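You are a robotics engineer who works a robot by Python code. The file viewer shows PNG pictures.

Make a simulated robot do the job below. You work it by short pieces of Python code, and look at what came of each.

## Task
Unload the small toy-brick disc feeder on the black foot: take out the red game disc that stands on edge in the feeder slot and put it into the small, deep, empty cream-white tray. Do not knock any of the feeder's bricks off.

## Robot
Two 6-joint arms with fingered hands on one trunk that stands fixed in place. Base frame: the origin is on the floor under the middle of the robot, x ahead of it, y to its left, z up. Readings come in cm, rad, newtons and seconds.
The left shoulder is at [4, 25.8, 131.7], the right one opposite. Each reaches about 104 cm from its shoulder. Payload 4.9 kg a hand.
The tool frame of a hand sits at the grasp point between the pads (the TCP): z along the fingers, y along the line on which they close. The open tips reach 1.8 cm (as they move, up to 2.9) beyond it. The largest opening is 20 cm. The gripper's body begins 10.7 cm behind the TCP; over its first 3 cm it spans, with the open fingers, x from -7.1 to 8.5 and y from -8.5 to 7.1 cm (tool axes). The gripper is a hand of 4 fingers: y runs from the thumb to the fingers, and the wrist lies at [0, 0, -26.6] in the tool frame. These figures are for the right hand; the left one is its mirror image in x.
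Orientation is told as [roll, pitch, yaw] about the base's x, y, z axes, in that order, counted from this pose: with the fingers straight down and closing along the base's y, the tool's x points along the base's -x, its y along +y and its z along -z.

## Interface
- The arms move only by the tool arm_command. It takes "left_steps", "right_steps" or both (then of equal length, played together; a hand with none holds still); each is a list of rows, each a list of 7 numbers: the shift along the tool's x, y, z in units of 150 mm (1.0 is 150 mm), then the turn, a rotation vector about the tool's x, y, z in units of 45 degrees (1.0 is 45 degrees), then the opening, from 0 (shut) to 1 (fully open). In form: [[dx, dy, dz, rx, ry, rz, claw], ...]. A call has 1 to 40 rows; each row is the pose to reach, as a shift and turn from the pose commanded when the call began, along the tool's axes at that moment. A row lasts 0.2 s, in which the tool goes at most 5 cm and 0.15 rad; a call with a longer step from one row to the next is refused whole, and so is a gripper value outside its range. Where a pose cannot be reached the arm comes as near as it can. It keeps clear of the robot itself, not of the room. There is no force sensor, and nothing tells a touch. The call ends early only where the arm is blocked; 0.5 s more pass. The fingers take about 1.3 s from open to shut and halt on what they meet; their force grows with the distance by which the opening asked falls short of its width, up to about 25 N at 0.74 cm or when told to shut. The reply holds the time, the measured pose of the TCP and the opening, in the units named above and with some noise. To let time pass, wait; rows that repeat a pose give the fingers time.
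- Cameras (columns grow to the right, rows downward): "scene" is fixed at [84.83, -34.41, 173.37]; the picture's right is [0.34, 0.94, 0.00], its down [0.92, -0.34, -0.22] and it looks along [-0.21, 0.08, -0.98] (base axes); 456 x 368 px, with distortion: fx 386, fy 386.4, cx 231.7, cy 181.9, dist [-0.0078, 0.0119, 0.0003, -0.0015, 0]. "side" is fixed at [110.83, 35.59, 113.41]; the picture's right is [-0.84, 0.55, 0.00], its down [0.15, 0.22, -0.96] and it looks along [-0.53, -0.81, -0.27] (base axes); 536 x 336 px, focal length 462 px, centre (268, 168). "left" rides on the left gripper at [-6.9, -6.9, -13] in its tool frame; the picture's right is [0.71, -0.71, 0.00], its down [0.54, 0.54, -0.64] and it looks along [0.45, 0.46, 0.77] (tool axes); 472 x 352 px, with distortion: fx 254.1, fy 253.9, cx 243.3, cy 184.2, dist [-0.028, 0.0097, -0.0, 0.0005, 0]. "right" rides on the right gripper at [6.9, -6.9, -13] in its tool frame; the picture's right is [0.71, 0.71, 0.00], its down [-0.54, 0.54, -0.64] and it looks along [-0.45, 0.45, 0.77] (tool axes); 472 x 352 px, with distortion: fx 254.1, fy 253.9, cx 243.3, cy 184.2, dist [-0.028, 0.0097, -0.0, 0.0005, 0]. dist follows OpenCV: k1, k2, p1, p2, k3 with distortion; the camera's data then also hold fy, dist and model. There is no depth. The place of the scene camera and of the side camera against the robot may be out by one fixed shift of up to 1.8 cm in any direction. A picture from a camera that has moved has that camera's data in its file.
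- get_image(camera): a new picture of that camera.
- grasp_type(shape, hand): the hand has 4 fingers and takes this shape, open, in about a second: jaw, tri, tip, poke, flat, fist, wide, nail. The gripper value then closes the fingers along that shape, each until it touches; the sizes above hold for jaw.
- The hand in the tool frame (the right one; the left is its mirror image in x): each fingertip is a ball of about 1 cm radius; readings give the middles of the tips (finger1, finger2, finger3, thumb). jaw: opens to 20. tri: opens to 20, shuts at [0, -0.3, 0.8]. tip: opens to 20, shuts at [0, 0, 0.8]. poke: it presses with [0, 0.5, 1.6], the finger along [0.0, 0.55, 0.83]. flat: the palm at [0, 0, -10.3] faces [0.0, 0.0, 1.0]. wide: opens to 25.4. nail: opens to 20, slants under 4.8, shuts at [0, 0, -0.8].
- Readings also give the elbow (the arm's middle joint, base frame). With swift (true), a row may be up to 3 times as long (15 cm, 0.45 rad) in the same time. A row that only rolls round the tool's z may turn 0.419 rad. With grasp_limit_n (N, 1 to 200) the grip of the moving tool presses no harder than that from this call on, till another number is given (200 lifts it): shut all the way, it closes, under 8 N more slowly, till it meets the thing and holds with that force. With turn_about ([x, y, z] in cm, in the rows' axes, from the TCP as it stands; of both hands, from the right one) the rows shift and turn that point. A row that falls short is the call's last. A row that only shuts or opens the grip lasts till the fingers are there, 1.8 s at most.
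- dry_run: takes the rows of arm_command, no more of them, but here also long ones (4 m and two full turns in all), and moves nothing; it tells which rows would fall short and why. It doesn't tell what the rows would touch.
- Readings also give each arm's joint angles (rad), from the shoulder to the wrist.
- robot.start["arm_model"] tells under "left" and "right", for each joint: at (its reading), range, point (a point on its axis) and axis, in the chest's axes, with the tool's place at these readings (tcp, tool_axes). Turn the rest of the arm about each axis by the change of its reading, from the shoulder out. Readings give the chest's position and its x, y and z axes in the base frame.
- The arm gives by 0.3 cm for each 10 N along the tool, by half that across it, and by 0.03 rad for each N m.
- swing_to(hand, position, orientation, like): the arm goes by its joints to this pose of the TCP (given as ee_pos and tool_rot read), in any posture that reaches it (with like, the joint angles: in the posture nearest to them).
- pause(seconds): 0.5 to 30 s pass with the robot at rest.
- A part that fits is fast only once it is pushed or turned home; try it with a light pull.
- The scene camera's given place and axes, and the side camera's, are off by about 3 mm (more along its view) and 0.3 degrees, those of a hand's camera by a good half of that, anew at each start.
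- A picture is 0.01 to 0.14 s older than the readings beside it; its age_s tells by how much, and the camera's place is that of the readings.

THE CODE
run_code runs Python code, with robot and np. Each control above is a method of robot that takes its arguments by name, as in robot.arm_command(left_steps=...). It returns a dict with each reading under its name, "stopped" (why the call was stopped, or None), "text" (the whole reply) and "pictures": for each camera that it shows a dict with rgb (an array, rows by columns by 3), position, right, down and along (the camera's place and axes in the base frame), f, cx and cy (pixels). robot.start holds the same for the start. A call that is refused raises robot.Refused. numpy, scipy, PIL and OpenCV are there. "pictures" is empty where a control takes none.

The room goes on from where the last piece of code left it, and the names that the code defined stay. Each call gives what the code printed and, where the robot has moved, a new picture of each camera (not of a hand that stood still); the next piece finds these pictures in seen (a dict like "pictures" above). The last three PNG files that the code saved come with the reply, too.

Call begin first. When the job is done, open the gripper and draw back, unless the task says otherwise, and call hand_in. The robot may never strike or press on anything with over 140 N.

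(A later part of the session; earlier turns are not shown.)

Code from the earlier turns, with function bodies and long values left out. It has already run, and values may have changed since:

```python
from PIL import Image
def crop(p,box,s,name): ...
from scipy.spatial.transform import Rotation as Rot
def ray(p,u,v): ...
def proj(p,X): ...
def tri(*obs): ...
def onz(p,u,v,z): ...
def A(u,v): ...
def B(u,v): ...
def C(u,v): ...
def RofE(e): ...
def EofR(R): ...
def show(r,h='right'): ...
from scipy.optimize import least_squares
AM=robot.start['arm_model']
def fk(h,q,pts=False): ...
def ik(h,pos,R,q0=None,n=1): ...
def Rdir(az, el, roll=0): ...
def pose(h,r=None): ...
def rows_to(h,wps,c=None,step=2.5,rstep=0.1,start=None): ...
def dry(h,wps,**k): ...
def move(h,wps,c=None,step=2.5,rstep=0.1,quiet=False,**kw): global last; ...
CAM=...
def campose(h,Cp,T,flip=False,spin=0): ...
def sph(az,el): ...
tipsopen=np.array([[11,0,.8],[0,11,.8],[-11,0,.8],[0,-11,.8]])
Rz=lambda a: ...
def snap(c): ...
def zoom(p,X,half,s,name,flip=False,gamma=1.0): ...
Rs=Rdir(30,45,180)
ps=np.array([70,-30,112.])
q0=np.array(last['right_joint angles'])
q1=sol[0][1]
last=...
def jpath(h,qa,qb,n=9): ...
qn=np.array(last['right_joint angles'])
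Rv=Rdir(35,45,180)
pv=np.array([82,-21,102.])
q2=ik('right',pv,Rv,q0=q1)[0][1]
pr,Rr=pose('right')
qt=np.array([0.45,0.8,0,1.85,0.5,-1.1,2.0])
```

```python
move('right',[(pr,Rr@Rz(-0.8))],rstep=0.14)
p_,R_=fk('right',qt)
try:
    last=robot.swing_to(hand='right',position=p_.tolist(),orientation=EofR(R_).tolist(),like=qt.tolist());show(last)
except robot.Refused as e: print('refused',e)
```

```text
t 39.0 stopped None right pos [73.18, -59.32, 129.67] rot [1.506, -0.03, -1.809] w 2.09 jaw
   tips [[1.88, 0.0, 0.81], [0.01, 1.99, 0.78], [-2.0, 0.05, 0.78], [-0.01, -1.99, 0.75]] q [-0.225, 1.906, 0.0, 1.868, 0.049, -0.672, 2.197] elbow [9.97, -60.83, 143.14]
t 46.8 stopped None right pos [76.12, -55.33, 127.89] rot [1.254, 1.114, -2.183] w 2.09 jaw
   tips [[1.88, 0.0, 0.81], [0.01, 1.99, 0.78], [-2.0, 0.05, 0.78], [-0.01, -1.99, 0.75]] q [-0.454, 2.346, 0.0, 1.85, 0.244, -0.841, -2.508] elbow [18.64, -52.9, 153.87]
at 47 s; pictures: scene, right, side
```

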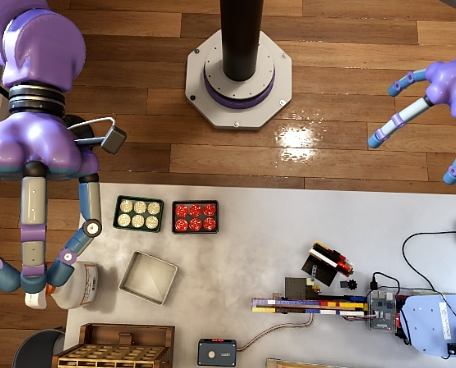

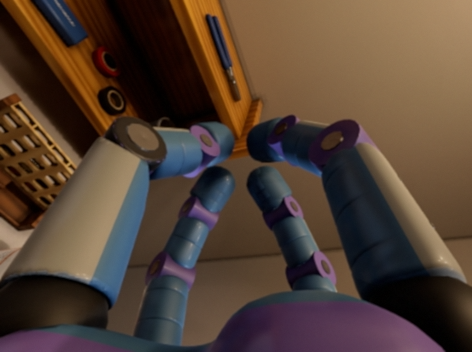

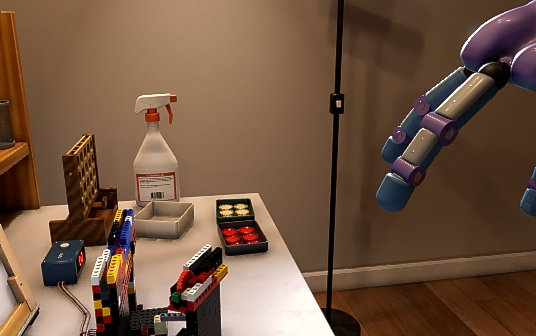

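```python
def drylong(h,wps):
    rows=rows_to(h,wps,step=1000,rstep=1000);r=robot.dry_run(**{h+'_steps':rows});print(r['text'].split('at ')[0] if False else r['text']);return r
for roll in [180,0]:
    r=drylong('right',[(pv,Rdir(35,45,roll))])
r=drylong('right',[(ps,Rs)])
print(r.keys())
```

```text
right hand would fall short: row 1 (row 1: joint 2 at its end (1 is at the shoulder); short by 29.2 cm and 0.681 rad; another posture of the arm reaches the last pose)
right fingertips at the last pose, as now bent (base frame): [[83.4, -20.0, 102.8], [83.5, -22.4, 101.4], [81.2, -21.6, 100.0], [81.2, -19.1, 101.4]]
right hand would fall short: row 1 (row 1: joint 2 at its end (1 is at the shoulder); short by 39.4 cm and 2.827 rad; another posture of the arm reaches the last pose)
right fingertips at the last pose, as now bent (base frame): [[81.2, -21.5, 100.1], [81.2, -19.1, 101.4], [83.5, -19.9, 102.8], [83.5, -22.4, 101.4]]
right hand would fall short: row 1 (row 1: joint 2 at its end (1 is at the shoulder); short by 5.2 cm and 0.157 rad; another posture of the arm reaches the last pose)
right fingertips at the last pose, as now bent (base frame): [[71.5, -29.1, 112.8], [71.4, -31.5, 111.5], [69.1, -30.5, 110.0], [69.4, -28.1, 111.5]]
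dict_keys(['stopped', 'text', 'right hand would fall short', 'right fingertips at the last pose, as now bent (base frame)', 'pictures'])
at 47 s; pictures: scene, side
```

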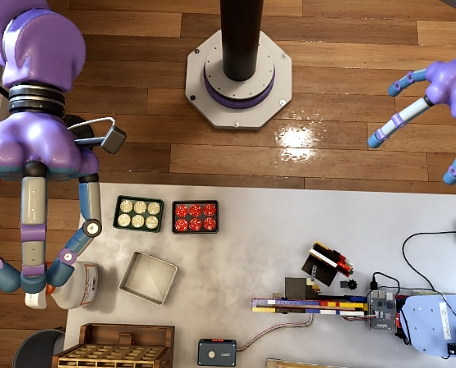

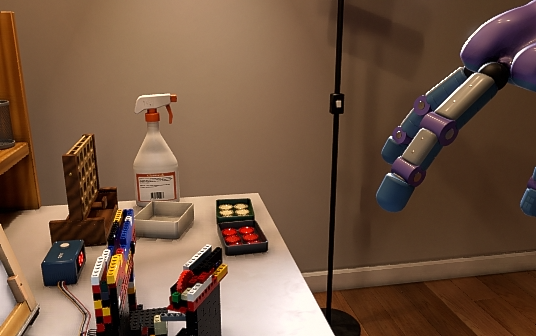

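```python
qn=np.array(last['right_joint angles'])
def pathinfo(h,qa,qb,n=15):
    pa=fk(h,qa)[0];pb=fk(h,qb)[0];L=np.linalg.norm(pb-pa);u=(pb-pa)/L;dev=0;zm=1e9;xm=0
    for s in np.linspace(0,1,n):
        p_=fk(h,qa+(qb-qa)*s)[0];d=p_-pa;t=np.clip(d@u,0,L);dev=max(dev,np.linalg.norm(d-t*u));zm=min(zm,p_[2]);xm=max(xm,p_[0])
    return dev,zm,xm,pb
out=[]
for q5 in np.arange(-0.3,1.6,0.3):
  for q6 in [-0.6,-0.9,-1.2,-1.5]:
    qb=np.array([0.5,0.4,0,1.9,q5,q6,-2.0]);d=pathinfo('right',qn,qb);out.append((d[0],q5,q6,d[1],d[2],d[3],fk('right',qb)[1][:,2]))
for o in sorted(out,key=lambda a:a[0])[:14]:print(np.array(o[:5]),o[5],o[6])
print(fk('right',qb,True)[2][5])
```

```text
[  9.42  -0.3   -0.6  128.01  76.12] [ 76.11 -43.29 140.82] [ 0.87 -0.25  0.42]
[  9.64   0.    -0.6  126.99  77.64] [ 77.64 -40.27 138.82] [ 0.93 -0.14  0.35]
[ 10.04   0.3   -0.6  124.61  78.38] [ 78.38 -36.65 137.47] [ 0.95 -0.    0.3 ]
[ 10.58   0.6   -0.6  122.35  78.27] [ 78.27 -32.77 136.89] [0.95 0.14 0.28]
[ 11.26   0.9   -0.6  120.32  77.57] [ 77.33 -28.96 137.12] [0.92 0.28 0.28]
[ 12.02   1.2   -0.6  118.58  76.36] [ 75.64 -25.57 138.16] [0.85 0.41 0.32]
[ 12.1    0.    -0.9  126.62  77.94] [ 77.94 -44.79 133.65] [ 0.94 -0.31  0.15]
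[ 12.13  -0.3   -0.9  128.01  76.12] [ 75.51 -48.75 136.68] [ 0.85 -0.46  0.27]
[ 12.3    0.3   -0.9  123.48  79.31] [ 79.31 -39.89 131.47] [ 0.99 -0.13  0.07]
[ 12.73   0.6   -0.9  120.63  79.49] [ 79.49 -34.47 130.34] [1.   0.08 0.03]
[ 12.86   1.5   -0.6  117.06  76.12] [ 73.34 -22.9  139.9 ] [0.76 0.51 0.39]
[ 12.98  -0.3   -1.5  128.01  76.12] [ 68.55 -58.09 129.68] [ 0.58 -0.81  0.  ]
[ 13.35   0.9   -0.9  118.18  78.49] [ 78.49 -29.02 130.35] [0.96 0.28 0.03]
[ 14.13   1.2   -0.9  116.2   76.73] [ 76.38 -24.03 131.5 ] [0.88 0.47 0.07]
[ 53.01 -36.54 129.56]
at 47 s; pictures: none, as the robot has not moved
```

```python
qb=np.array([0.5,0.4,0,1.9,0.6,-0.9,-2.0]);p_,R_=fk('right',qb)
try:
    last=robot.swing_to(hand='right',position=p_.tolist(),orientation=EofR(R_).tolist(),like=qb.tolist());show(last)
except robot.Refused as e: print('refused',e)
```

```text
refused it found no way there; nothing moved
at 47 s; pictures: scene, side
```

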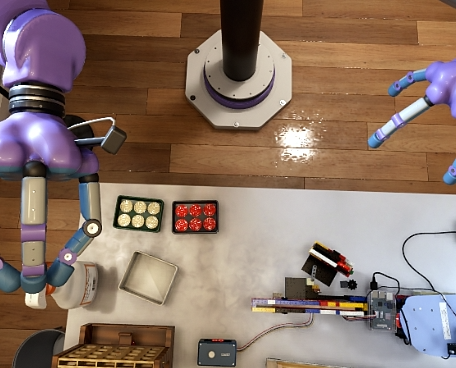

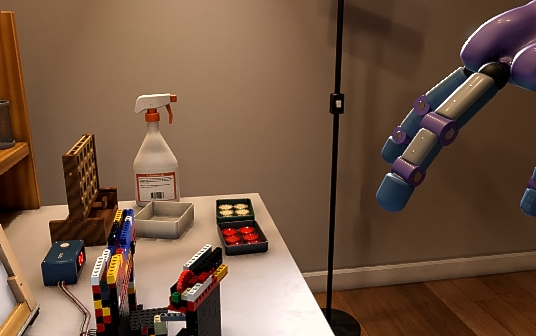

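```python
z0=fk('right',qn)[0][2];out=[]
for qa,qbb,q4 in [(0.5,0.4,1.9),(0.3,0.4,1.9),(0.2,0.45,1.9),(0.4,0.4,1.7)]:
 for q5 in np.arange(-0.6,1.3,0.3):
  for q6 in [-0.4,-0.6,-0.9,-1.2,-1.5]:
    qb=np.array([qa,qbb,0,q4,q5,q6,-2.0]);d=pathinfo('right',qn,qb)
    if d[1]>min(z0,d[3][2])-2.5 and d[1]>115: out.append((d[0],qb,d[1],d[3],fk('right',qb)[1][:,2]))
out.sort(key=lambda a:a[0])
for o in out[:16]:print(round(o[0],1),o[1],round(o[2],1),o[3],o[4])
```

```text
7.8 [ 0.5  0.4  0.   1.9 -0.6 -0.4 -2. ] 128.0 [ 73.95 -41.28 145.21] [ 0.79 -0.18  0.59]
7.9 [ 0.5  0.4  0.   1.9 -0.3 -0.4 -2. ] 128.0 [ 75.37 -39.68 143.57] [ 0.84 -0.12  0.53]
8.2 [ 0.5  0.4  0.   1.9  0.  -0.4 -2. ] 126.9 [ 76.33 -37.53 142.27] [ 0.88 -0.04  0.48]
9.4 [ 0.5  0.4  0.   1.9 -0.3 -0.6 -2. ] 128.0 [ 76.11 -43.29 140.82] [ 0.87 -0.25  0.42]
9.5 [ 0.5  0.4  0.   1.9 -0.6 -0.6 -2. ] 128.0 [ 73.95 -45.45 143.29] [ 0.79 -0.34  0.52]
9.6 [ 0.5  0.4  0.   1.9  0.  -0.6 -2. ] 127.0 [ 77.64 -40.27 138.82] [ 0.93 -0.14  0.35]
9.9 [ 0.5  0.4  0.   1.9 -0.6 -1.5 -2. ] 128.0 [ 63.55 -60.34 134.89] [ 0.4 -0.9  0.2]
10.4 [ 0.2   0.45  0.    1.9  -0.6  -0.6  -2.  ] 120.6 [ 74.05 -46.59 123.09] [ 0.9  -0.33  0.28]
11.2 [ 0.2   0.45  0.    1.9  -0.6  -1.2  -2.  ] 119.6 [ 67.16 -57.78 119.58] [ 0.64 -0.75  0.15]
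11.5 [ 0.2   0.45  0.    1.9  -0.6  -1.5  -2.  ] 118.9 [ 61.48 -61.59 118.87] [ 0.43 -0.9   0.12]
11.6 [ 0.3  0.4  0.   1.9 -0.6 -1.2 -2. ] 124.1 [ 68.52 -56.52 124.44] [ 0.64 -0.75  0.17]
11.7 [ 0.5  0.4  0.   1.9 -0.6 -1.2 -2. ] 128.0 [ 68.67 -56.52 137.41] [ 0.59 -0.75  0.3 ]
11.7 [ 0.3  0.4  0.   1.9 -0.6 -1.5 -2. ] 123.0 [ 62.99 -60.34 123.  ] [ 0.43 -0.9   0.12]
11.8 [ 0.3  0.4  0.   1.9 -0.6 -0.9 -2. ] 124.4 [ 72.59 -51.4  126.56] [ 0.79 -0.56  0.25]
11.9 [ 0.2   0.45  0.    1.9  -0.6  -0.9  -2.  ] 120.4 [ 71.48 -52.63 121.02] [ 0.81 -0.56  0.2 ]
12.0 [ 0.5  0.4  0.   1.9 -0.6 -0.9 -2. ] 128.0 [ 72.25 -51.4  140.29] [ 0.72 -0.56  0.4 ]
at 47 s; pictures: none, as the robot has not moved
```

```python
for qb in [[0.5,0.4,0,1.9,0,-0.6,-2.0],[0.5,0.4,0,1.9,-0.3,-0.6,-2.3],[0.2,0.45,0,1.9,-0.6,-0.6,-2.0],[0.5,0.4,0,1.9,-0.6,-0.4,-2.0]]:
    qb=np.array(qb);p_,R_=fk('right',qb)
    try:
        last=robot.swing_to(hand='right',position=p_.tolist(),orientation=EofR(R_).tolist(),like=qb.tolist());show(last);break
    except robot.Refused as e: print('refused',qb,e)
```

```text
refused [ 0.5  0.4  0.   1.9  0.  -0.6 -2. ] it found no way there; nothing moved
refused [ 0.5  0.4  0.   1.9 -0.3 -0.6 -2.3] it found no way there; nothing moved
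refused [ 0.2   0.45  0.    1.9  -0.6  -0.6  -2.  ] it found no way there; nothing moved
refused [ 0.5  0.4  0.   1.9 -0.6 -0.4 -2. ] it found no way there; nothing moved
at 47 s; pictures: scene, side
```

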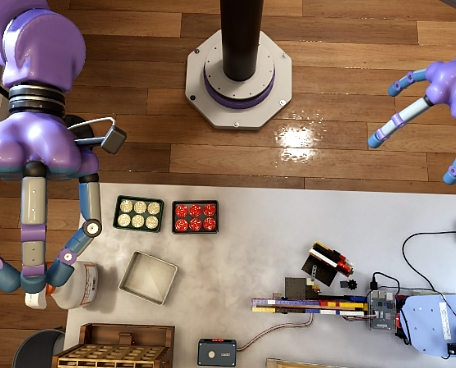

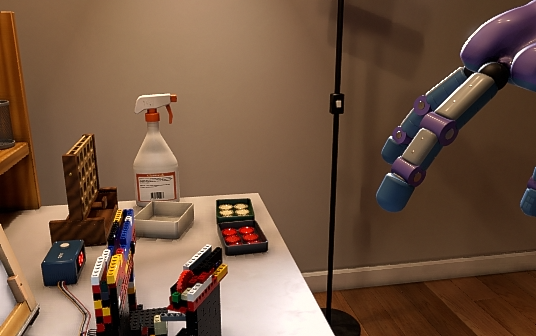

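```python
cands=[]
for qa in [[0.2,1.2,1.87],[0.4,0.85,1.85],[0.55,0.45,1.85]]:
    w=fk('right',[qa[0],qa[1],0,qa[2],0,0,0],True)[2][5]
    for az,el in [(20,60),(20,80)]:
        for roll in [0,90,180,270]:
            R=Rdir(az,el,roll);p=w+26.6*R[:,2]
            e,q=ik('right',p,R,q0=[qa[0],qa[1],0,qa[2],0.8,-1.8,-2.0])[0]
            if e<.05 and -2.8<q[6]<-1.1:
                d=pathinfo('right',qn,q);cands.append((q,p,R));print(len(cands)-1,q,p,'dev %.1f zmin %.1f'%d[:2],'elbow',fk('right',q,True)[2][3])
```

```text
0 [ 0.2   1.2   0.    1.87  1.78 -1.61 -1.15] [ 59.99 -48.03 106.85] dev 19.1 zmin 106.9 elbow [  9.92 -60.57 119.04]
1 [-0.28  1.94  0.    1.87 -1.46  0.78 -1.85] [ 59.99 -48.03 106.85] dev 8.4 zmin 106.9 elbow [ 10.96 -60.57 143.83]
2 [ 0.2   1.2   0.    1.87  1.78 -1.61 -2.72] [ 59.99 -48.03 106.85] dev 19.1 zmin 106.9 elbow [  9.91 -60.57 119.04]
3 [ 0.2   1.2   0.    1.87  2.   -2.09 -2.48] [ 51.83 -51.   103.69] dev 20.8 zmin 103.7 elbow [  9.9  -60.59 119.07]
4 [ 0.4   0.85  0.    1.85  1.67 -1.98 -2.57] [ 63.16 -43.42 107.25] dev 24.2 zmin 106.5 elbow [ 16.62 -53.83 110.27]
5 [ 0.4   0.85  0.    1.85  2.04 -2.59 -2.18] [ 55.   -46.39 104.09] dev 26.4 zmin 103.6 elbow [ 16.6  -53.84 110.27]
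6 [ 0.55  0.45  0.    1.85  1.52 -2.34 -2.4 ] [ 66.56 -34.09 108.19] dev 27.7 zmin 104.8 elbow [ 24.36 -42.03 104.75]
at 47 s; pictures: none, as the robot has not moved
```

```python
pr,Rr=pose('right')
# keep the roll: shortest turn of tool z to the new direction
def aim(R,z):
    z=np.array(z,float)/np.linalg.norm(z);a=np.cross(R[:,2],z);s=np.linalg.norm(a)
    return Rot.from_rotvec(a/s*np.arctan2(s,R[:,2]@z)).as_matrix()@R
Rm=aim(Rr,sph(5,-55));wm=np.array([47.0,-53.6,131.5]);pm=wm+26.6*Rm[:,2]
q=qn.copy();w0=pr-26.6*Rr[:,2];rv=Rot.from_matrix(Rr.T@Rm).as_rotvec();wps=[]
for s in np.linspace(0,1,7)[1:]:
    R=Rr@Rot.from_rotvec(rv*s).as_matrix();p=w0+(wm-w0)*s+26.6*R[:,2];wps.append((p,R))
    e,q=ik('right',p,R,q0=q)[0];print(round(e,2),p,q)
dry('right',wps)
```

```text
0.0 [ 75.04 -55.09 124.22] [-0.43  2.28  0.    1.86  0.31 -0.68 -2.71]
0.03 [ 73.43 -54.7  120.72] [-0.4   2.21  0.    1.86  0.48 -0.54 -3.  ]
2.65 [ 71.3  -54.18 117.44] [-0.45  2.24  0.    1.86  0.52 -0.49 -3.  ]
5.46 [ 68.69 -53.58 114.48] [-0.5   2.26  0.    1.88  0.55 -0.46 -3.  ]
8.43 [ 65.64 -52.93 111.88] [-0.54  2.27  0.    1.91  0.59 -0.45 -3.  ]
11.54 [ 62.2  -52.27 109.71] [-0.57  2.3   0.    1.97  0.66 -0.47 -3.  ]
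right hand would fall short: row 5, 6, 7, 8, 9, 10, 11, 12 (row 5: joint 6 at its end (1 is at the shoulder); short by 1.9 cm and 0.07 rad; another posture of the arm reaches the last pose)
right fingertips at the last pose, as now bent (base frame): [[64.1, -51.8, 110.2], [63.1, -54.3, 109.4], [61.0, -52.9, 108.0], [62.1, -50.4, 108.9]]
at 47 s; pictures: scene, side
```

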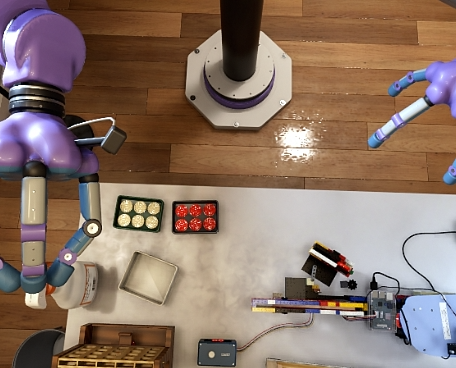

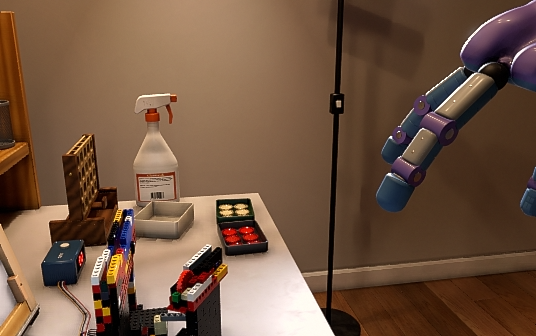

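```python
def jwps(h,qb,n=16):
    qa=np.array(last[h+'_joint angles']);return [fk(h,qa+(np.array(qb)-qa)*s) for s in np.linspace(0,1,n+1)[1:]]
qu=np.array([-0.24,1.9,0,1.87,1.9,-1.2,-2.0])
jpath('right',qn,qu)
p_,R_=fk('right',qu)
e,qd=ik('right',p_,R_,q0=[0.2,1.2,0,1.87,1.8,-1.6,-2.5])[0];print(e,qd)
jpath('right',qu,qd,5)
wps=jwps('right',qu,18);dry('right',wps,step=4,rstep=0.14)
```

```text
0.0 [ 76.12 -55.32 128.01] dev 0.0 z [ 0.94 -0.32 -0.14] wrist [ 51.18 -46.89 131.64] elbow [ 18.4  -52.47 153.74]
0.12 [ 73.97 -59.44 126.41] dev 4.0 z [ 0.88 -0.43 -0.2 ] wrist [ 50.62 -47.93 131.76] elbow [ 17.17 -53.88 152.73]
0.25 [ 71.4  -62.68 123.97] dev 7.2 z [ 0.8  -0.52 -0.29] wrist [ 50.07 -48.9  131.79] elbow [ 15.98 -55.21 151.6 ]
0.38 [ 68.54 -64.82 120.86] dev 9.1 z [ 0.72 -0.57 -0.41] wrist [ 49.53 -49.79 131.76] elbow [ 14.83 -56.44 150.35]
0.5 [ 65.54 -65.7  117.34] dev 9.8 z [ 0.62 -0.57 -0.54] wrist [ 49.01 -50.6  131.65] elbow [ 13.74 -57.58 149.  ]
0.62 [ 62.55 -65.24 113.72] dev 9.2 z [ 0.53 -0.52 -0.67] wrist [ 48.52 -51.32 131.49] elbow [ 12.71 -58.63 147.54]
0.75 [ 59.69 -63.45 110.32] dev 7.2 z [ 0.44 -0.43 -0.79] wrist [ 48.06 -51.96 131.26] elbow [ 11.74 -59.57 145.99]
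0.88 [ 57.06 -60.46 107.45] dev 4.1 z [ 0.35 -0.3  -0.89] wrist [ 47.64 -52.52 130.99] elbow [ 10.86 -60.4  144.36]
1.0 [ 54.72 -56.46 105.41] dev 0.0 z [ 0.28 -0.13 -0.95] wrist [ 47.26 -52.99 130.67] elbow [ 10.05 -61.13 142.64]
2.8041828733344616e-14 [ 0.19  1.24  0.    1.87  1.75 -1.97 -1.83]
0.0 [ 54.72 -56.46 105.41] dev 0.0 z [ 0.28 -0.13 -0.95] wrist [ 47.26 -52.99 130.67] elbow [ 10.05 -61.13 142.64]
0.25 [ 53.73 -57.6  105.47] dev 1.5 z [ 0.27 -0.13 -0.95] wrist [ 46.51 -54.14 130.8 ] elbow [  8.05 -62.63 137.34]
0.5 [ 53.37 -57.93 105.32] dev 2.0 z [ 0.27 -0.13 -0.95] wrist [ 46.25 -54.53 130.69] elbow [  7.27 -63.13 131.63]
0.75 [ 53.7  -57.53 105.22] dev 1.5 z [ 0.27 -0.13 -0.95] wrist [ 46.51 -54.14 130.57] elbow [  7.78 -62.63 125.89]
1.0 [ 54.72 -56.46 105.41] dev 0.0 z [ 0.28 -0.13 -0.95] wrist [ 47.26 -52.99 130.67] elbow [  9.52 -61.13 120.49]
every row is in reach
right fingertips at the last pose, as now bent (base frame): [[54.1, -58.4, 104.8], [53.1, -56.0, 104.1], [55.7, -54.9, 104.7], [56.6, -57.4, 105.4]]
at 47 s; pictures: scene, side
```

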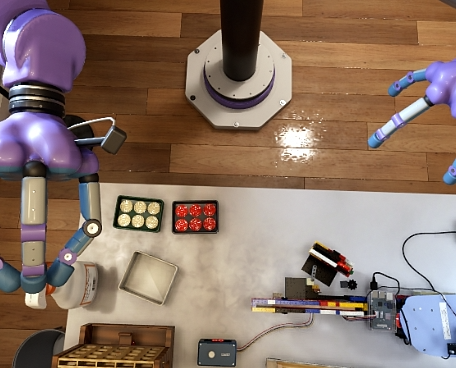

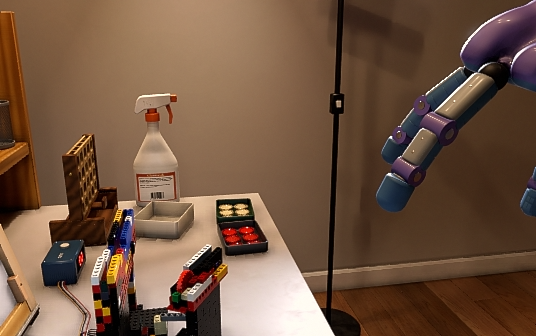

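```python
move('right',wps,step=4,rstep=0.14)
p_,R_=fk('right',qd)
try:
    last=robot.swing_to(hand='right',position=p_.tolist(),orientation=EofR(R_).tolist(),like=qd.tolist());show(last)
except robot.Refused as e: print('refused',e)
```

```text
t 50.8 stopped None right pos [54.65, -56.34, 105.51] rot [-0.313, 0.009, 1.166] w 2.09 jaw
   tips [[1.88, 0.0, 0.81], [0.01, 1.99, 0.78], [-2.0, 0.05, 0.78], [-0.01, -1.99, 0.75]] q [-0.232, 1.895, 0.0, 1.868, 1.908, -1.21, -2.007] elbow [9.88, -61.04, 142.64]
t 53.3 stopped None right pos [54.77, -56.5, 105.46] rot [-0.312, 0.012, 1.163] w 2.09 jaw
   tips [[1.88, 0.0, 0.81], [0.01, 1.99, 0.78], [-2.0, 0.05, 0.78], [-0.01, -1.99, 0.75]] q [-0.25, 1.916, 0.0, 1.866, 1.913, -1.19, -2.007] elbow [10.22, -60.78, 143.38]
at 53 s; pictures: scene, right, side
```

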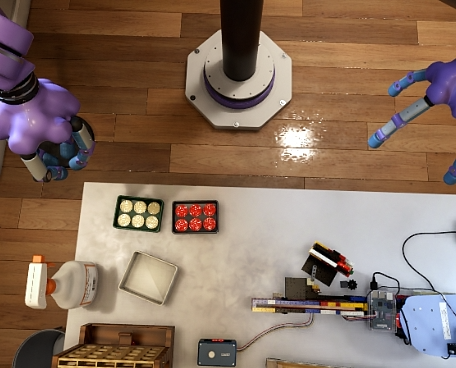

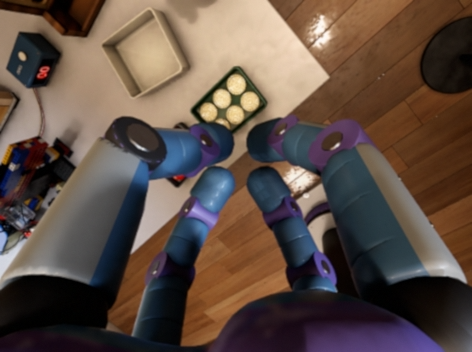

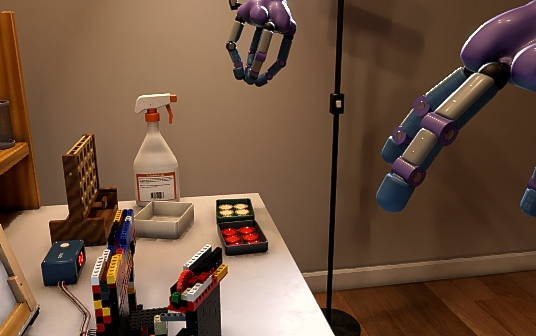

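```python
for az,el in [(-100,-5),(-95,-5),(-100,-12),(-90,-10)]:
    Cp=np.array([62,28,118.]);p,R=campose('left',Cp,Cp+sph(az,el),True)
    print(az,el,p,R[:,2],ik('left',p,R,q0=last['left_joint angles'])[0],(p+tipsopen@R.T).round(0).tolist())
Cp=np.array([62,28,118.]);p,R=campose('left',Cp,Cp+sph(-100,-5),True)
dry('left',[(p,R)])
```

```text
-100 -5 [ 59.21  12.15 115.7 ] [-0.12 -0.7  -0.71] (np.float64(3.938112722661908), array([ 0.7 ,  0.19,  0.  ,  1.66,  2.56, -2.86, -0.49])) [[66.0, 5.0, 121.0], [50.0, 8.0, 121.0], [52.0, 18.0, 110.0], [68.0, 16.0, 110.0]]
-95 -5 [ 60.6   11.97 115.7 ] [-0.06 -0.7  -0.71] (np.float64(2.6141517142182837), array([ 0.73,  0.17,  0.  ,  1.64,  2.49, -2.86, -0.45])) [[68.0, 5.0, 121.0], [52.0, 7.0, 121.0], [53.0, 18.0, 110.0], [69.0, 16.0, 110.0]]
-100 -12 [ 59.28  12.55 113.75] [-0.11 -0.61 -0.79] (np.float64(5.8315846158497795), array([ 0.66,  0.19,  0.  ,  1.71,  2.45, -2.86, -0.55])) [[66.0, 5.0, 118.0], [50.0, 7.0, 118.0], [53.0, 19.0, 108.0], [68.0, 17.0, 108.0]]
-90 -10 [ 62.    12.17 114.3 ] [ 0.   -0.64 -0.77] (np.float64(2.8614052356259645), array([ 0.73,  0.13,  0.  ,  1.65,  2.34, -2.86, -0.45])) [[70.0, 6.0, 119.0], [54.0, 6.0, 119.0], [54.0, 18.0, 109.0], [70.0, 18.0, 109.0]]
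left hand would fall short: row 5, 6, 7, 8, 9, 10, 11 (row 5: joint 5 at its end (1 is at the shoulder); short by 0.8 cm and 0.035 rad; no clear posture reaches the last pose from here; it does with the tool turned by [-0.035, -0.175, 0.192] rad about the base axes)
left fingertips at the last pose, as now bent (base frame): [[52.5, 18.4, 109.5], [50.6, 7.7, 120.6], [65.9, 4.9, 120.6], [67.8, 15.7, 109.6]]
at 53 s; pictures: scene, side
```

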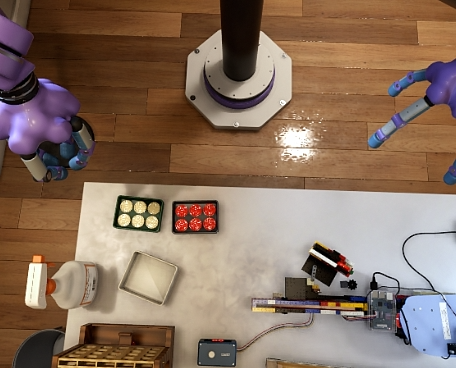

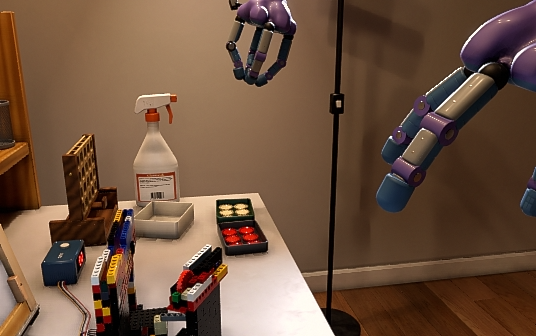

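```python
def camof(h,p,R):
    c,(r,a)=CAM[h];a=a/np.linalg.norm(a);r=r/np.linalg.norm(r)
    return dict(position=p+R@c,right=R@r,down=R@np.cross(a,r),along=R@a,f=254.1,cx=243.3,cy=184.2)
ql=np.array(last['left_joint angles']);tgt=np.array([3,-75,138.]);idx=[0,1,3,4,5,6]
def f(x):
    q=np.zeros(7);q[idx]=x;p,R=fk('left',q);c=camof('left',p,R);d=tgt-c['position'];d/=np.linalg.norm(d)
    want=c['along']-0.2*c['down'];want/=np.linalg.norm(want)
    return np.r_[20*(d-want),0.5*(x-ql[idx]),0.2*(p-[62,15,118])]
rg=np.array(AM['left']['range'])[idx]
s=least_squares(f,ql[idx],bounds=(rg[:,0]+.25,rg[:,1]-.25)) if False else least_squares(f,np.clip(ql[idx],rg[:,0]+.21,rg[:,1]-.21),bounds=(rg[:,0]+.2,rg[:,1]-.2))
qv=np.zeros(7);qv[idx]=s.x;print(qv,s.fun);jpath('left',ql,qv,5)
wl=jwps('left',qv,14);dry('left',wl,step=4,rstep=.14)
```

```text
[ 0.66  0.28  0.    1.36  2.66 -2.26 -2.12] [-0.23  0.18  0.11 -0.02  0.23 -0.04  0.82  0.1  -0.79 -0.1  -0.41  0.04]
0.0 [70.89 11.94 98.77] dev 0.0 z [ 0.21 -0.22 -0.95] wrist [ 65.42  17.81 124.1 ] elbow [ 30.07  19.31 105.6 ]
0.25 [69.74  9.14 99.96] dev 2.9 z [ 0.14 -0.52 -0.84] wrist [ 66.08  22.91 122.39] elbow [ 30.16  23.49 104.98]
0.5 [ 67.53   7.97 103.95] dev 4.3 z [ 0.05 -0.76 -0.65] wrist [ 66.33  28.21 121.12] elbow [ 29.93  27.71 104.73]
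0.75 [ 64.67   9.1  110.29] dev 3.5 z [-0.06 -0.92 -0.38] wrist [ 66.18  33.65 120.32] elbow [ 29.41  31.89 104.86]
1.0 [ 61.5   12.97 118.22] dev 0.0 z [-0.15 -0.99 -0.07] wrist [ 65.61  39.16 120.01] elbow [ 28.61  36.   105.36]
every row is in reach
left fingertips at the last pose, as now bent (base frame): [[64.2, 12.5, 107.5], [51.0, 14.1, 115.4], [58.7, 12.0, 128.8], [72.0, 10.4, 120.8]]
at 53 s; pictures: scene, side
```

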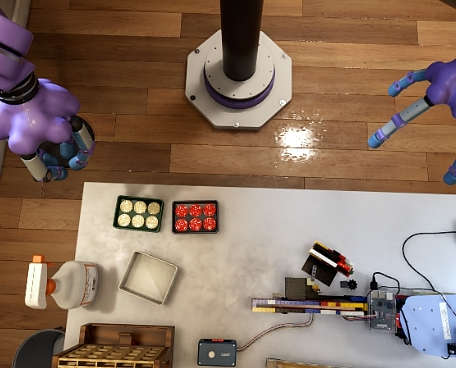

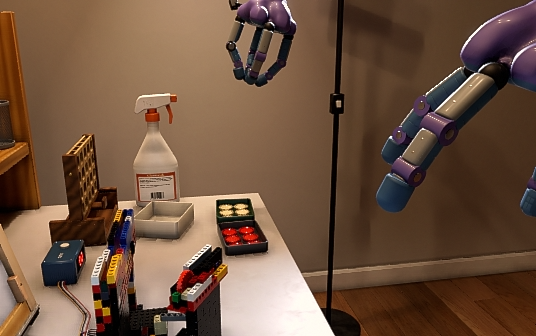

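```python
move('left',wl,step=4,rstep=.14)
L2=snap('left');a=np.rot90(L2['rgb'],1);Image.fromarray((255*(a/255.)**.7).astype(np.uint8)).resize((352*2,472*2),Image.BICUBIC).save('a.png');print(L2['position'],L2['right'],L2['down'],L2['along'],proj(L2,[[10,-61,143],[0,-88,100],[0,-88,150]]))
```

```text
t 59.4 stopped None left pos [61.52, 13.03, 118.2] rot [-1.314, 1.318, 0.091] w 19.98 jaw
   tips [[-11.0, -0.06, 0.76], [0.02, 10.97, 0.74], [11.06, 0.04, 0.85], [0.04, -10.97, 0.76]] q [0.663, 0.278, 0.0, 1.349, 2.672, -2.264, -2.119] elbow [28.57, 36.17, 105.51]
[ 71.84  24.88 113.93] [ 0.5  -0.14  0.86] [-0.55  0.71  0.43] [-0.67 -0.69  0.28] [[256.39 150.05]
 [175.89  86.63]
 [262.46 136.91]]
at 59 s; pictures: scene, left, side, a.png
```

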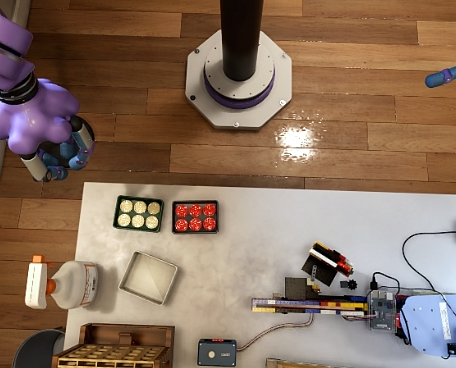

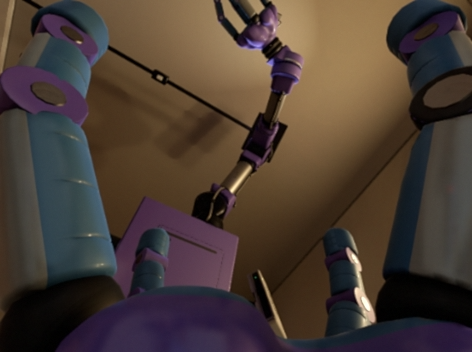

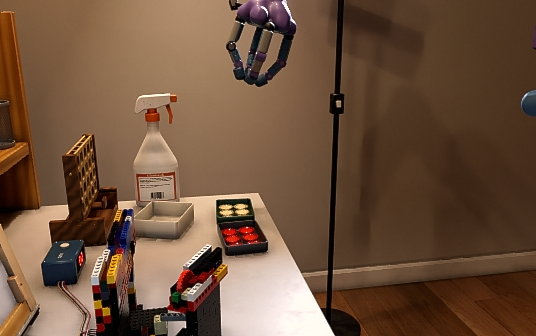

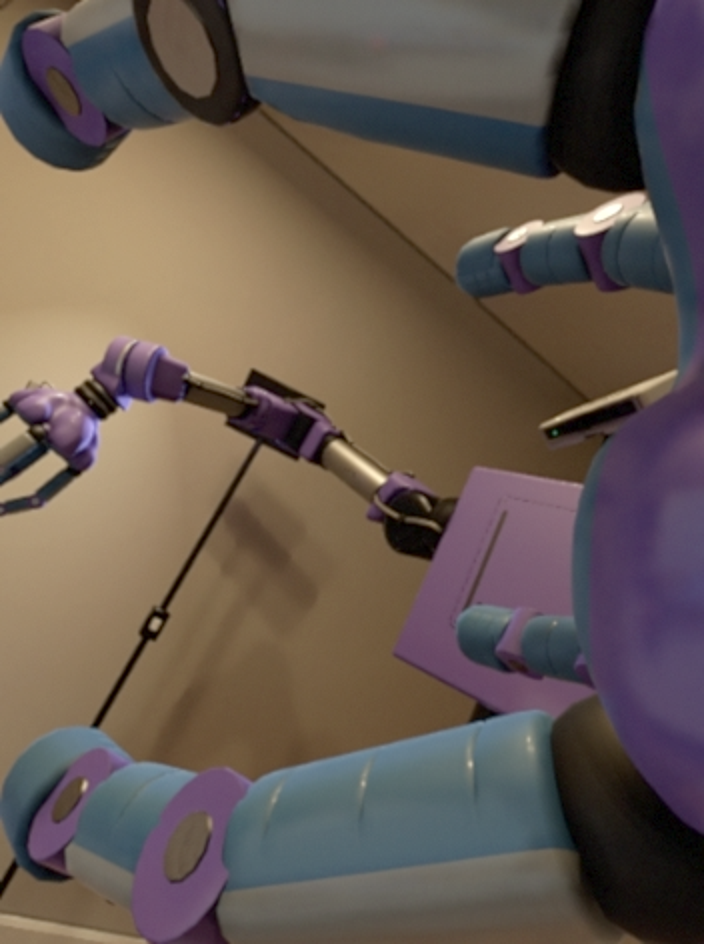

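```python
qn=np.array(last['right_joint angles'])
qe=np.array([0.55,0.45,0,1.85,1.52,-2.2,-1.8])
wA=jwps('right',qd,12)
wB=[fk('right',qd+(qe-qd)*s) for s in np.linspace(0,1,13)[1:]]
jpath('right',qd,qe,5)
dry('right',wA+wB,step=4,rstep=.14)
for extra in [0.2,0.5]:
    wA2=[(p+np.array([0,-extra*np.sin(np.pi*(i+1)/12),0]),R) for i,(p,R) in enumerate(wA)]
    dry('right',wA2+wB,step=4,rstep=.14)
```

```text
0.0 [ 54.72 -56.46 105.41] dev 0.0 z [ 0.28 -0.13 -0.95] wrist [ 47.26 -52.99 130.67] elbow [  9.52 -61.13 120.49]
0.25 [ 57.98 -51.58 104.62] dev 1.8 z [ 0.35 -0.03 -0.94] wrist [ 48.68 -50.8  129.49] elbow [ 12.37 -58.07 114.58]
0.5 [ 61.47 -45.67 104.96] dev 2.5 z [ 0.41  0.07 -0.91] wrist [ 50.46 -47.6  129.07] elbow [ 16.03 -53.75 109.83]
0.75 [ 64.85 -38.88 106.62] dev 2.0 z [ 0.47  0.17 -0.87] wrist [ 52.36 -43.49 129.61] elbow [ 20.16 -48.34 106.5 ]
1.0 [ 67.76 -31.39 109.65] dev 0.0 z [ 0.52  0.27 -0.81] wrist [ 54.05 -38.64 131.23] elbow [ 24.36 -42.05 104.76]
every row is in reach
right fingertips at the last pose, as now bent (base frame): [[67.8, -32.8, 108.2], [66.5, -30.4, 108.2], [68.5, -29.3, 109.8], [69.8, -31.8, 109.8]]
every row is in reach
right fingertips at the last pose, as now bent (base frame): [[67.8, -32.8, 108.2], [66.5, -30.4, 108.2], [68.5, -29.3, 109.8], [69.8, -31.8, 109.8]]
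every row is in reach
right fingertips at the last pose, as now bent (base frame): [[67.8, -32.8, 108.2], [66.5, -30.4, 108.2], [68.5, -29.3, 109.8], [69.8, -31.8, 109.8]]
at 59 s; pictures: scene, side
```

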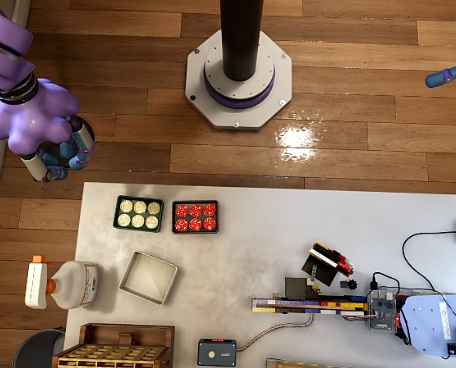

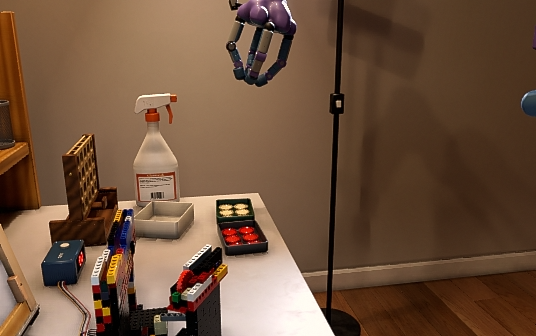

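```python
wA2=[(p+np.array([0,-0.2*np.sin(np.pi*(i+1)/12),0]),R) for i,(p,R) in enumerate(wA)]
move('right',wA2+wB,step=4,rstep=.14)
```

```text
t 65.2 stopped stopped in row 24 (right hand): the arm was blocked; the commanded pose is now the measured one right pos [66.12, -34.71, 108.42] rot [-0.506, -0.386, 1.342] w 2.09 jaw
   tips [[1.88, 0.0, 0.81], [0.01, 1.99, 0.78], [-2.0, 0.05, 0.78], [-0.01, -1.99, 0.75]] q [-0.536, 2.58, 0.0, 1.913, 2.88, -0.173, -2.906] elbow [22.73, -45.62, 157.23]
at 65 s; pictures: scene, right, side
```

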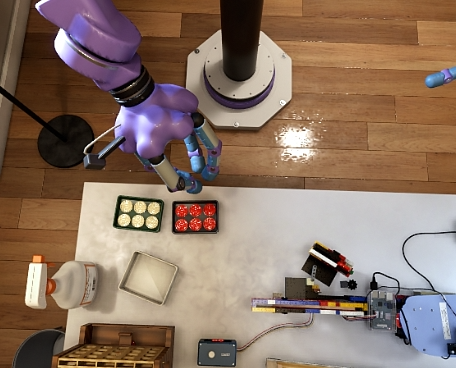

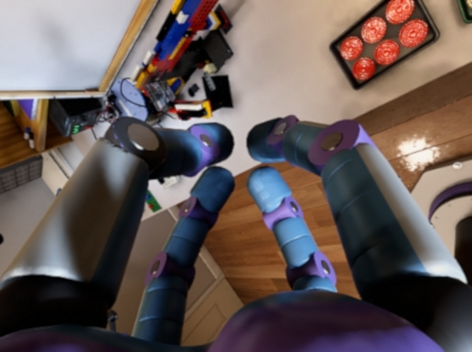

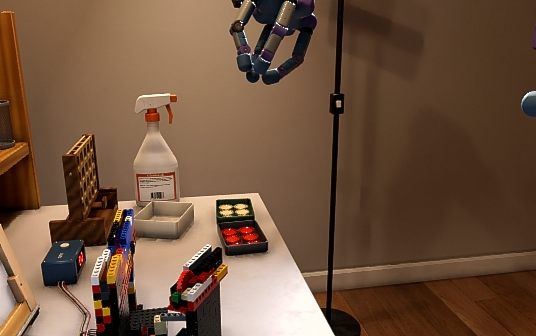

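```python
qn=np.array(last['right_joint angles'])
qu2=np.array([-0.15,1.78,0,1.87,1.85,-1.35,-1.95])
jpath('right',qn,qu2,5)
def swing(h,q):
    global last
    q=np.array(q,float);p_,R_=fk(h,q)
    try:
        last=robot.swing_to(hand=h,position=p_.tolist(),orientation=EofR(R_).tolist(),like=q.tolist());show(last,h);return True
    except robot.Refused as e: print('refused',q,e);return False
if swing('right',qu2):
    qn=np.array(last['right_joint angles']);jpath('right',qn,qe,7)
```

```text
0.0 [ 66.2  -34.63 108.47] dev 0.0 z [ 0.55  0.21 -0.81] wrist [ 51.68 -40.21 130.01] elbow [ 22.95 -45.68 157.19]
0.25 [ 62.16 -38.3  108.88] dev 2.1 z [ 0.44  0.24 -0.86] wrist [ 50.43 -44.76 131.83] elbow [ 18.46 -51.56 154.75]
0.5 [ 58.48 -43.82 108.24] dev 2.8 z [ 0.36  0.18 -0.92] wrist [ 48.98 -48.68 132.58] elbow [ 14.27 -56.42 150.71]
0.75 [ 55.81 -50.65 107.07] dev 2.0 z [ 0.31  0.04 -0.95] wrist [ 47.64 -51.77 132.33] elbow [ 10.8  -60.05 145.3 ]
1.0 [ 54.25 -58.02 106.15] dev 0.0 z [ 0.29 -0.15 -0.95] wrist [ 46.68 -53.9  131.28] elbow [  8.4  -62.32 138.88]
t 68.3 stopped None right pos [54.24, -58.0, 106.09] rot [-0.327, 0.018, 1.139] w 2.09 jaw
   tips [[1.88, 0.0, 0.81], [0.01, 1.99, 0.78], [-2.0, 0.05, 0.78], [-0.01, -1.99, 0.75]] q [-0.143, 1.77, 0.0, 1.868, 1.852, -1.356, -1.957] elbow [8.48, -62.16, 138.67]
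0.0 [ 54.29 -57.99 106.17] dev 0.0 z [ 0.29 -0.15 -0.95] wrist [ 46.66 -54.04 131.31] elbow [  8.3  -62.39 138.55]
0.17 [ 54.88 -56.87 104.89] dev 1.4 z [ 0.32 -0.08 -0.94] wrist [ 46.27 -54.72 129.93] elbow [  7.25 -63.12 130.84]
0.33 [ 56.44 -54.26 103.77] dev 2.9 z [ 0.36 -0.01 -0.93] wrist [ 46.77 -54.   128.52] elbow [  8.04 -62.06 123.12]
0.5 [ 58.85 -50.23 103.32] dev 3.9 z [ 0.4   0.06 -0.91] wrist [ 48.1  -51.92 127.56] elbow [ 10.56 -59.24 116.11]
0.67 [ 61.82 -44.93 103.97] dev 4.0 z [ 0.44  0.14 -0.89] wrist [ 50.02 -48.55 127.5 ] elbow [ 14.48 -54.81 110.42]
0.83 [ 64.96 -38.57 106.03] dev 2.8 z [ 0.48  0.21 -0.85] wrist [ 52.16 -44.05 128.66] elbow [ 19.28 -48.99 106.54]
1.0 [ 67.76 -31.39 109.65] dev 0.0 z [ 0.52  0.27 -0.81] wrist [ 54.05 -38.64 131.23] elbow [ 24.36 -42.05 104.76]
at 68 s; pictures: scene, right, side
```

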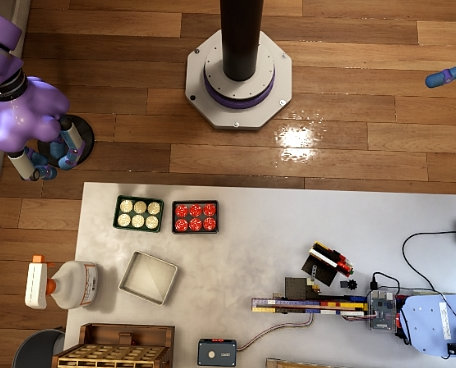

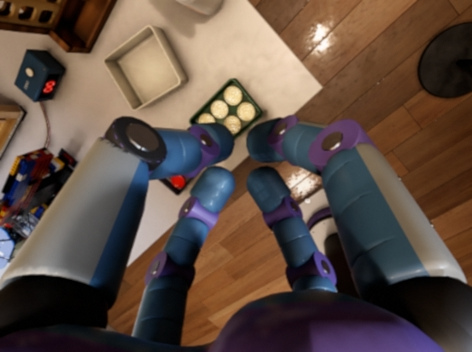

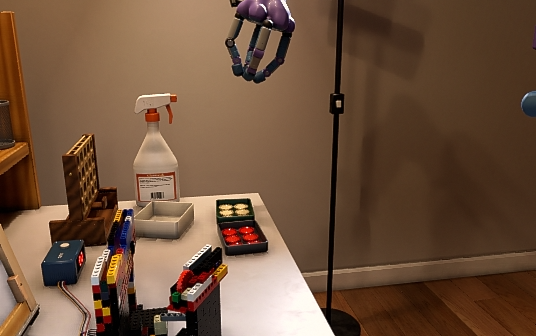

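```python
for q in [qe,[0.62,0.3,0,1.6,1.4,-2.1,-1.8],[0.75,0.2,0,1.35,1.2,-1.9,-1.6]]:
    print(pathinfo('right',qn,np.array(q)))
    if swing('right',q):break
```

```text
(np.float64(4.094027584351929), np.float64(103.32107532259657), np.float64(67.76299915317554), array([ 67.76, -31.39, 109.65]))
refused [ 0.55  0.45  0.    1.85  1.52 -2.2  -1.8 ] it found no way there; nothing moved
(np.float64(6.1961582933201385), np.float64(100.3485572879464), np.float64(72.96469642582309), array([ 72.96, -27.64, 104.51]))
t 73.7 stopped None right pos [70.3, -36.21, 103.27] rot [-0.531, -0.564, 1.184] w 2.09 jaw
   tips [[1.88, 0.0, 0.81], [0.01, 1.99, 0.78], [-2.0, 0.05, 0.78], [-0.01, -1.99, 0.75]] q [-0.73, 2.571, 0.0, 1.813, 1.648, 0.159, -1.665] elbow [27.07, -46.03, 152.91]
at 74 s; pictures: scene, right, side
```

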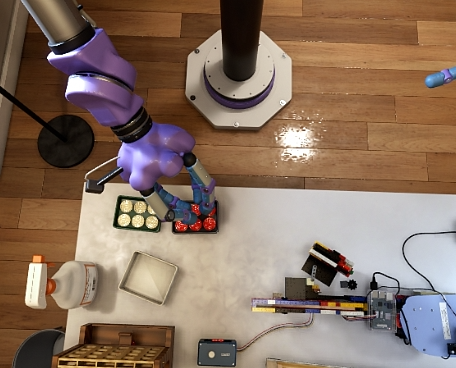

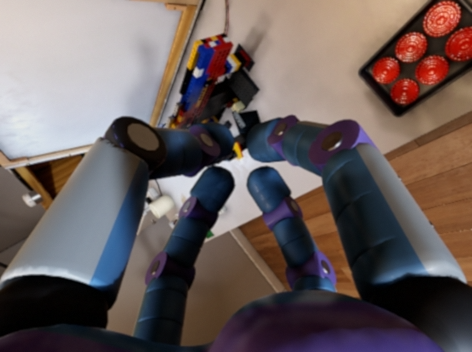

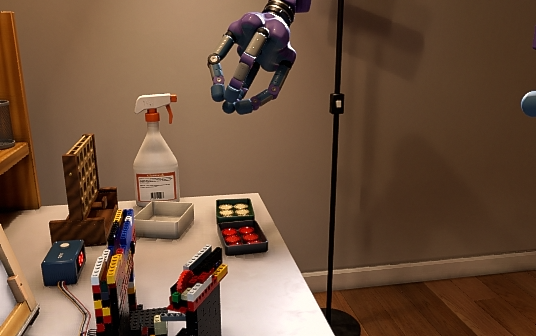

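```python
qn=np.array(last['right_joint angles'])
qa=np.array([0.2,1.8,0,1.87,1.85,-1.7,-1.95]);qb=np.array([0.02,1.3,0,1.87,1.85,-1.45,-1.95]);qc=np.array([0.35,0.85,0,1.85,1.6,-1.7,-1.9])
jpath('right',qn,qa,6);print();jpath('right',qa,qb,5);print();jpath('right',qb,qc,4)
swing('right',qa)
```

```text
0.0 [ 70.29 -36.3  103.29] dev 0.0 z [ 0.64  0.23 -0.73] wrist [ 53.18 -42.53 122.64] elbow [ 27.39 -45.97 152.92]
0.2 [ 69.53 -45.13 108.99] dev 3.7 z [ 0.65  0.03 -0.76] wrist [ 52.28 -46.04 129.18] elbow [ 21.27 -50.55 153.91]
0.4 [ 66.71 -52.38 113.93] dev 4.8 z [ 0.61 -0.13 -0.78] wrist [ 50.56 -48.96 134.75] elbow [ 15.41 -54.55 152.85]
0.6 [ 62.7  -57.81 117.95] dev 4.0 z [ 0.54 -0.25 -0.81] wrist [ 48.42 -51.24 139.37] elbow [ 10.5  -57.87 149.97]
0.8 [ 58.38 -61.6  121.26] dev 2.2 z [ 0.46 -0.33 -0.83] wrist [ 46.2  -52.86 143.2 ] elbow [  7.08 -60.42 145.71]
1.0 [ 54.46 -64.18 124.33] dev 0.0 z [ 0.39 -0.39 -0.83] wrist [ 44.12 -53.78 146.49] elbow [  5.53 -62.16 140.66]

0.0 [ 54.46 -64.18 124.33] dev 0.0 z [ 0.39 -0.39 -0.83] wrist [ 44.12 -53.78 146.49] elbow [  5.53 -62.16 140.66]
0.25 [ 55.76 -60.67 117.57] dev 1.3 z [ 0.39 -0.24 -0.89] wrist [ 45.3  -54.37 141.17] elbow [  6.64 -62.93 136.04]
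0.5 [ 56.49 -56.62 111.39] dev 1.7 z [ 0.39 -0.08 -0.92] wrist [ 46.07 -54.52 135.74] elbow [  7.34 -63.12 131.29]
0.75 [ 56.72 -52.17 105.86] dev 1.2 z [ 0.39  0.08 -0.92] wrist [ 46.44 -54.22 130.28] elbow [  7.62 -62.74 126.5 ]
1.0 [ 56.54 -47.46 101.05] dev 0.0 z [ 0.38  0.23 -0.9 ] wrist [ 46.41 -53.48 124.86] elbow [  7.47 -61.77 121.79]

0.0 [ 56.54 -47.46 101.05] dev 0.0 z [ 0.38  0.23 -0.9 ] wrist [ 46.41 -53.48 124.86] elbow [  7.47 -61.77 121.79]
0.33 [ 59.48 -45.81 102.62] dev 0.5 z [ 0.45  0.24 -0.86] wrist [ 47.5  -52.26 125.44] elbow [  9.22 -59.88 117.01]
0.67 [ 62.61 -43.56 104.71] dev 0.5 z [ 0.52  0.26 -0.82] wrist [ 48.91 -50.41 126.42] elbow [ 11.97 -57.22 112.89]
1.0 [ 65.8  -40.72 107.46] dev 0.0 z [ 0.57  0.27 -0.77] wrist [ 50.53 -47.97 127.96] elbow [ 15.52 -53.85 109.69]
t 79.1 stopped None right pos [54.37, -64.14, 124.25] rot [-0.547, 0.222, 1.136] w 2.09 jaw
   tips [[1.88, 0.0, 0.81], [0.01, 1.99, 0.78], [-2.0, 0.05, 0.78], [-0.01, -1.99, 0.75]] q [0.218, 1.775, 0.0, 1.873, -2.356, 1.724, 0.14] elbow [5.79, -62.52, 139.67]
at 79 s; pictures: scene, right, side
```

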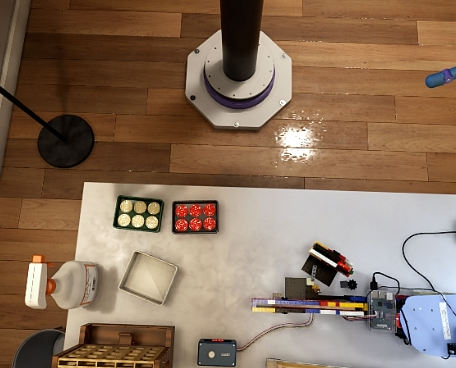

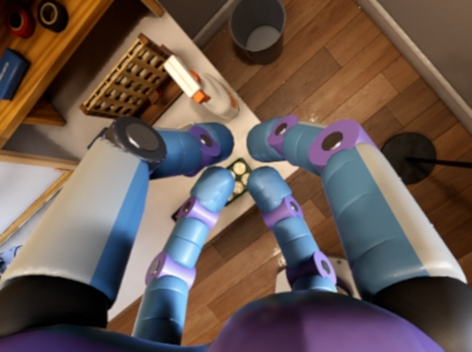

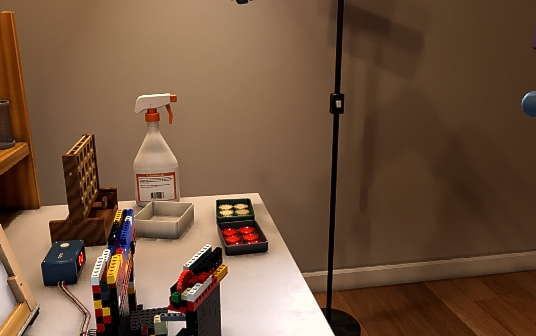

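```python
def jac(h,q):
    p,R=fk(h,q);J=[]
    for i in idx:
        q_=np.array(q,float);q_[i]+=1e-5;p2,R2=fk(h,q_);J.append(np.r_[(p2-p)/100,Rot.from_matrix(R2@R.T).as_rotvec()]/1e-5)
    return np.array(J).T
qn=np.array(last['right_joint angles'])
for q2_ in [1.7,1.6,1.57,1.55,1.5]:
    q=qn.copy();q[1]=q2_;U,S,Vt=np.linalg.svd(jac('right',q));print(q2_,round(S[-1],4),Vt[-1])
q=qn.copy();q[1]=1.57;v=np.linalg.svd(jac('right',q))[2][-1]
e=np.array([0,-1.,0,0,0,0]);d=e-(e@v)*v;d/=-d[1];print('d',d)
qb=qn.copy();qb[idx]+=0.5*d;print(qb);jpath('right',qn,qb,6)
```

```text
1.7 0.014 [-0.3   0.44 -0.03  0.55 -0.53  0.35]
1.6 0.0031 [ 0.3  -0.44  0.01 -0.55  0.54 -0.34]
1.57 0.0001 [-0.3   0.44  0.    0.55 -0.54  0.34]
1.55 0.0022 [-0.3   0.44  0.01  0.55 -0.54  0.34]
1.5 0.0076 [-0.3   0.44  0.02  0.56 -0.54  0.34]
d [-0.16 -1.    0.    0.3  -0.29  0.19]
[ 0.14  1.27  0.    1.87 -2.2   1.58  0.23]
0.0 [ 54.45 -64.2  124.39] dev 0.0 z [ 0.39 -0.39 -0.83] wrist [ 43.98 -53.82 146.5 ] elbow [  5.56 -62.36 139.8 ]
0.2 [ 55.5  -61.59 119.89] dev 1.0 z [ 0.4  -0.28 -0.87] wrist [ 44.79 -54.26 143.08] elbow [  6.43 -62.93 136.16]
0.4 [ 56.35 -58.6  115.71] dev 1.5 z [ 0.41 -0.16 -0.9 ] wrist [ 45.49 -54.42 139.6 ] elbow [  7.19 -63.13 132.46]
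0.6 [ 57.   -55.27 111.9 ] dev 1.5 z [ 0.41 -0.04 -0.91] wrist [ 46.1  -54.28 136.1 ] elbow [  7.83 -62.96 128.73]
0.8 [ 57.48 -51.66 108.49] dev 1.0 z [ 0.41  0.08 -0.91] wrist [ 46.59 -53.87 132.62] elbow [  8.34 -62.42 125.02]
1.0 [ 57.8  -47.83 105.51] dev 0.0 z [ 0.41  0.2  -0.89] wrist [ 46.98 -53.17 129.17] elbow [  8.72 -61.51 121.37]
at 79 s; pictures: none, as the robot has not moved
```

```python
qb=qn.copy();qb[idx]+=0.58*d
wps=jwps('right',qb,20);dry('right',wps)
move('right',wps)
```

```text
every row is in reach
right fingertips at the last pose, as now bent (base frame): [[57.7, -46.1, 102.0], [56.6, -43.6, 102.3], [59.0, -42.8, 103.7], [60.0, -45.4, 103.3]]
t 83.6 stopped None right pos [58.03, -44.7, 103.57] rot [-0.28, -0.442, 1.216] w 2.09 jaw
   tips [[1.88, 0.0, 0.81], [0.01, 1.99, 0.78], [-2.0, 0.05, 0.78], [-0.01, -1.99, 0.75]] q [-0.367, 1.957, 0.0, 1.873, -1.241, 0.726, 0.374] elbow [12.19, -60.24, 143.94]
at 84 s; pictures: scene, right, side
```

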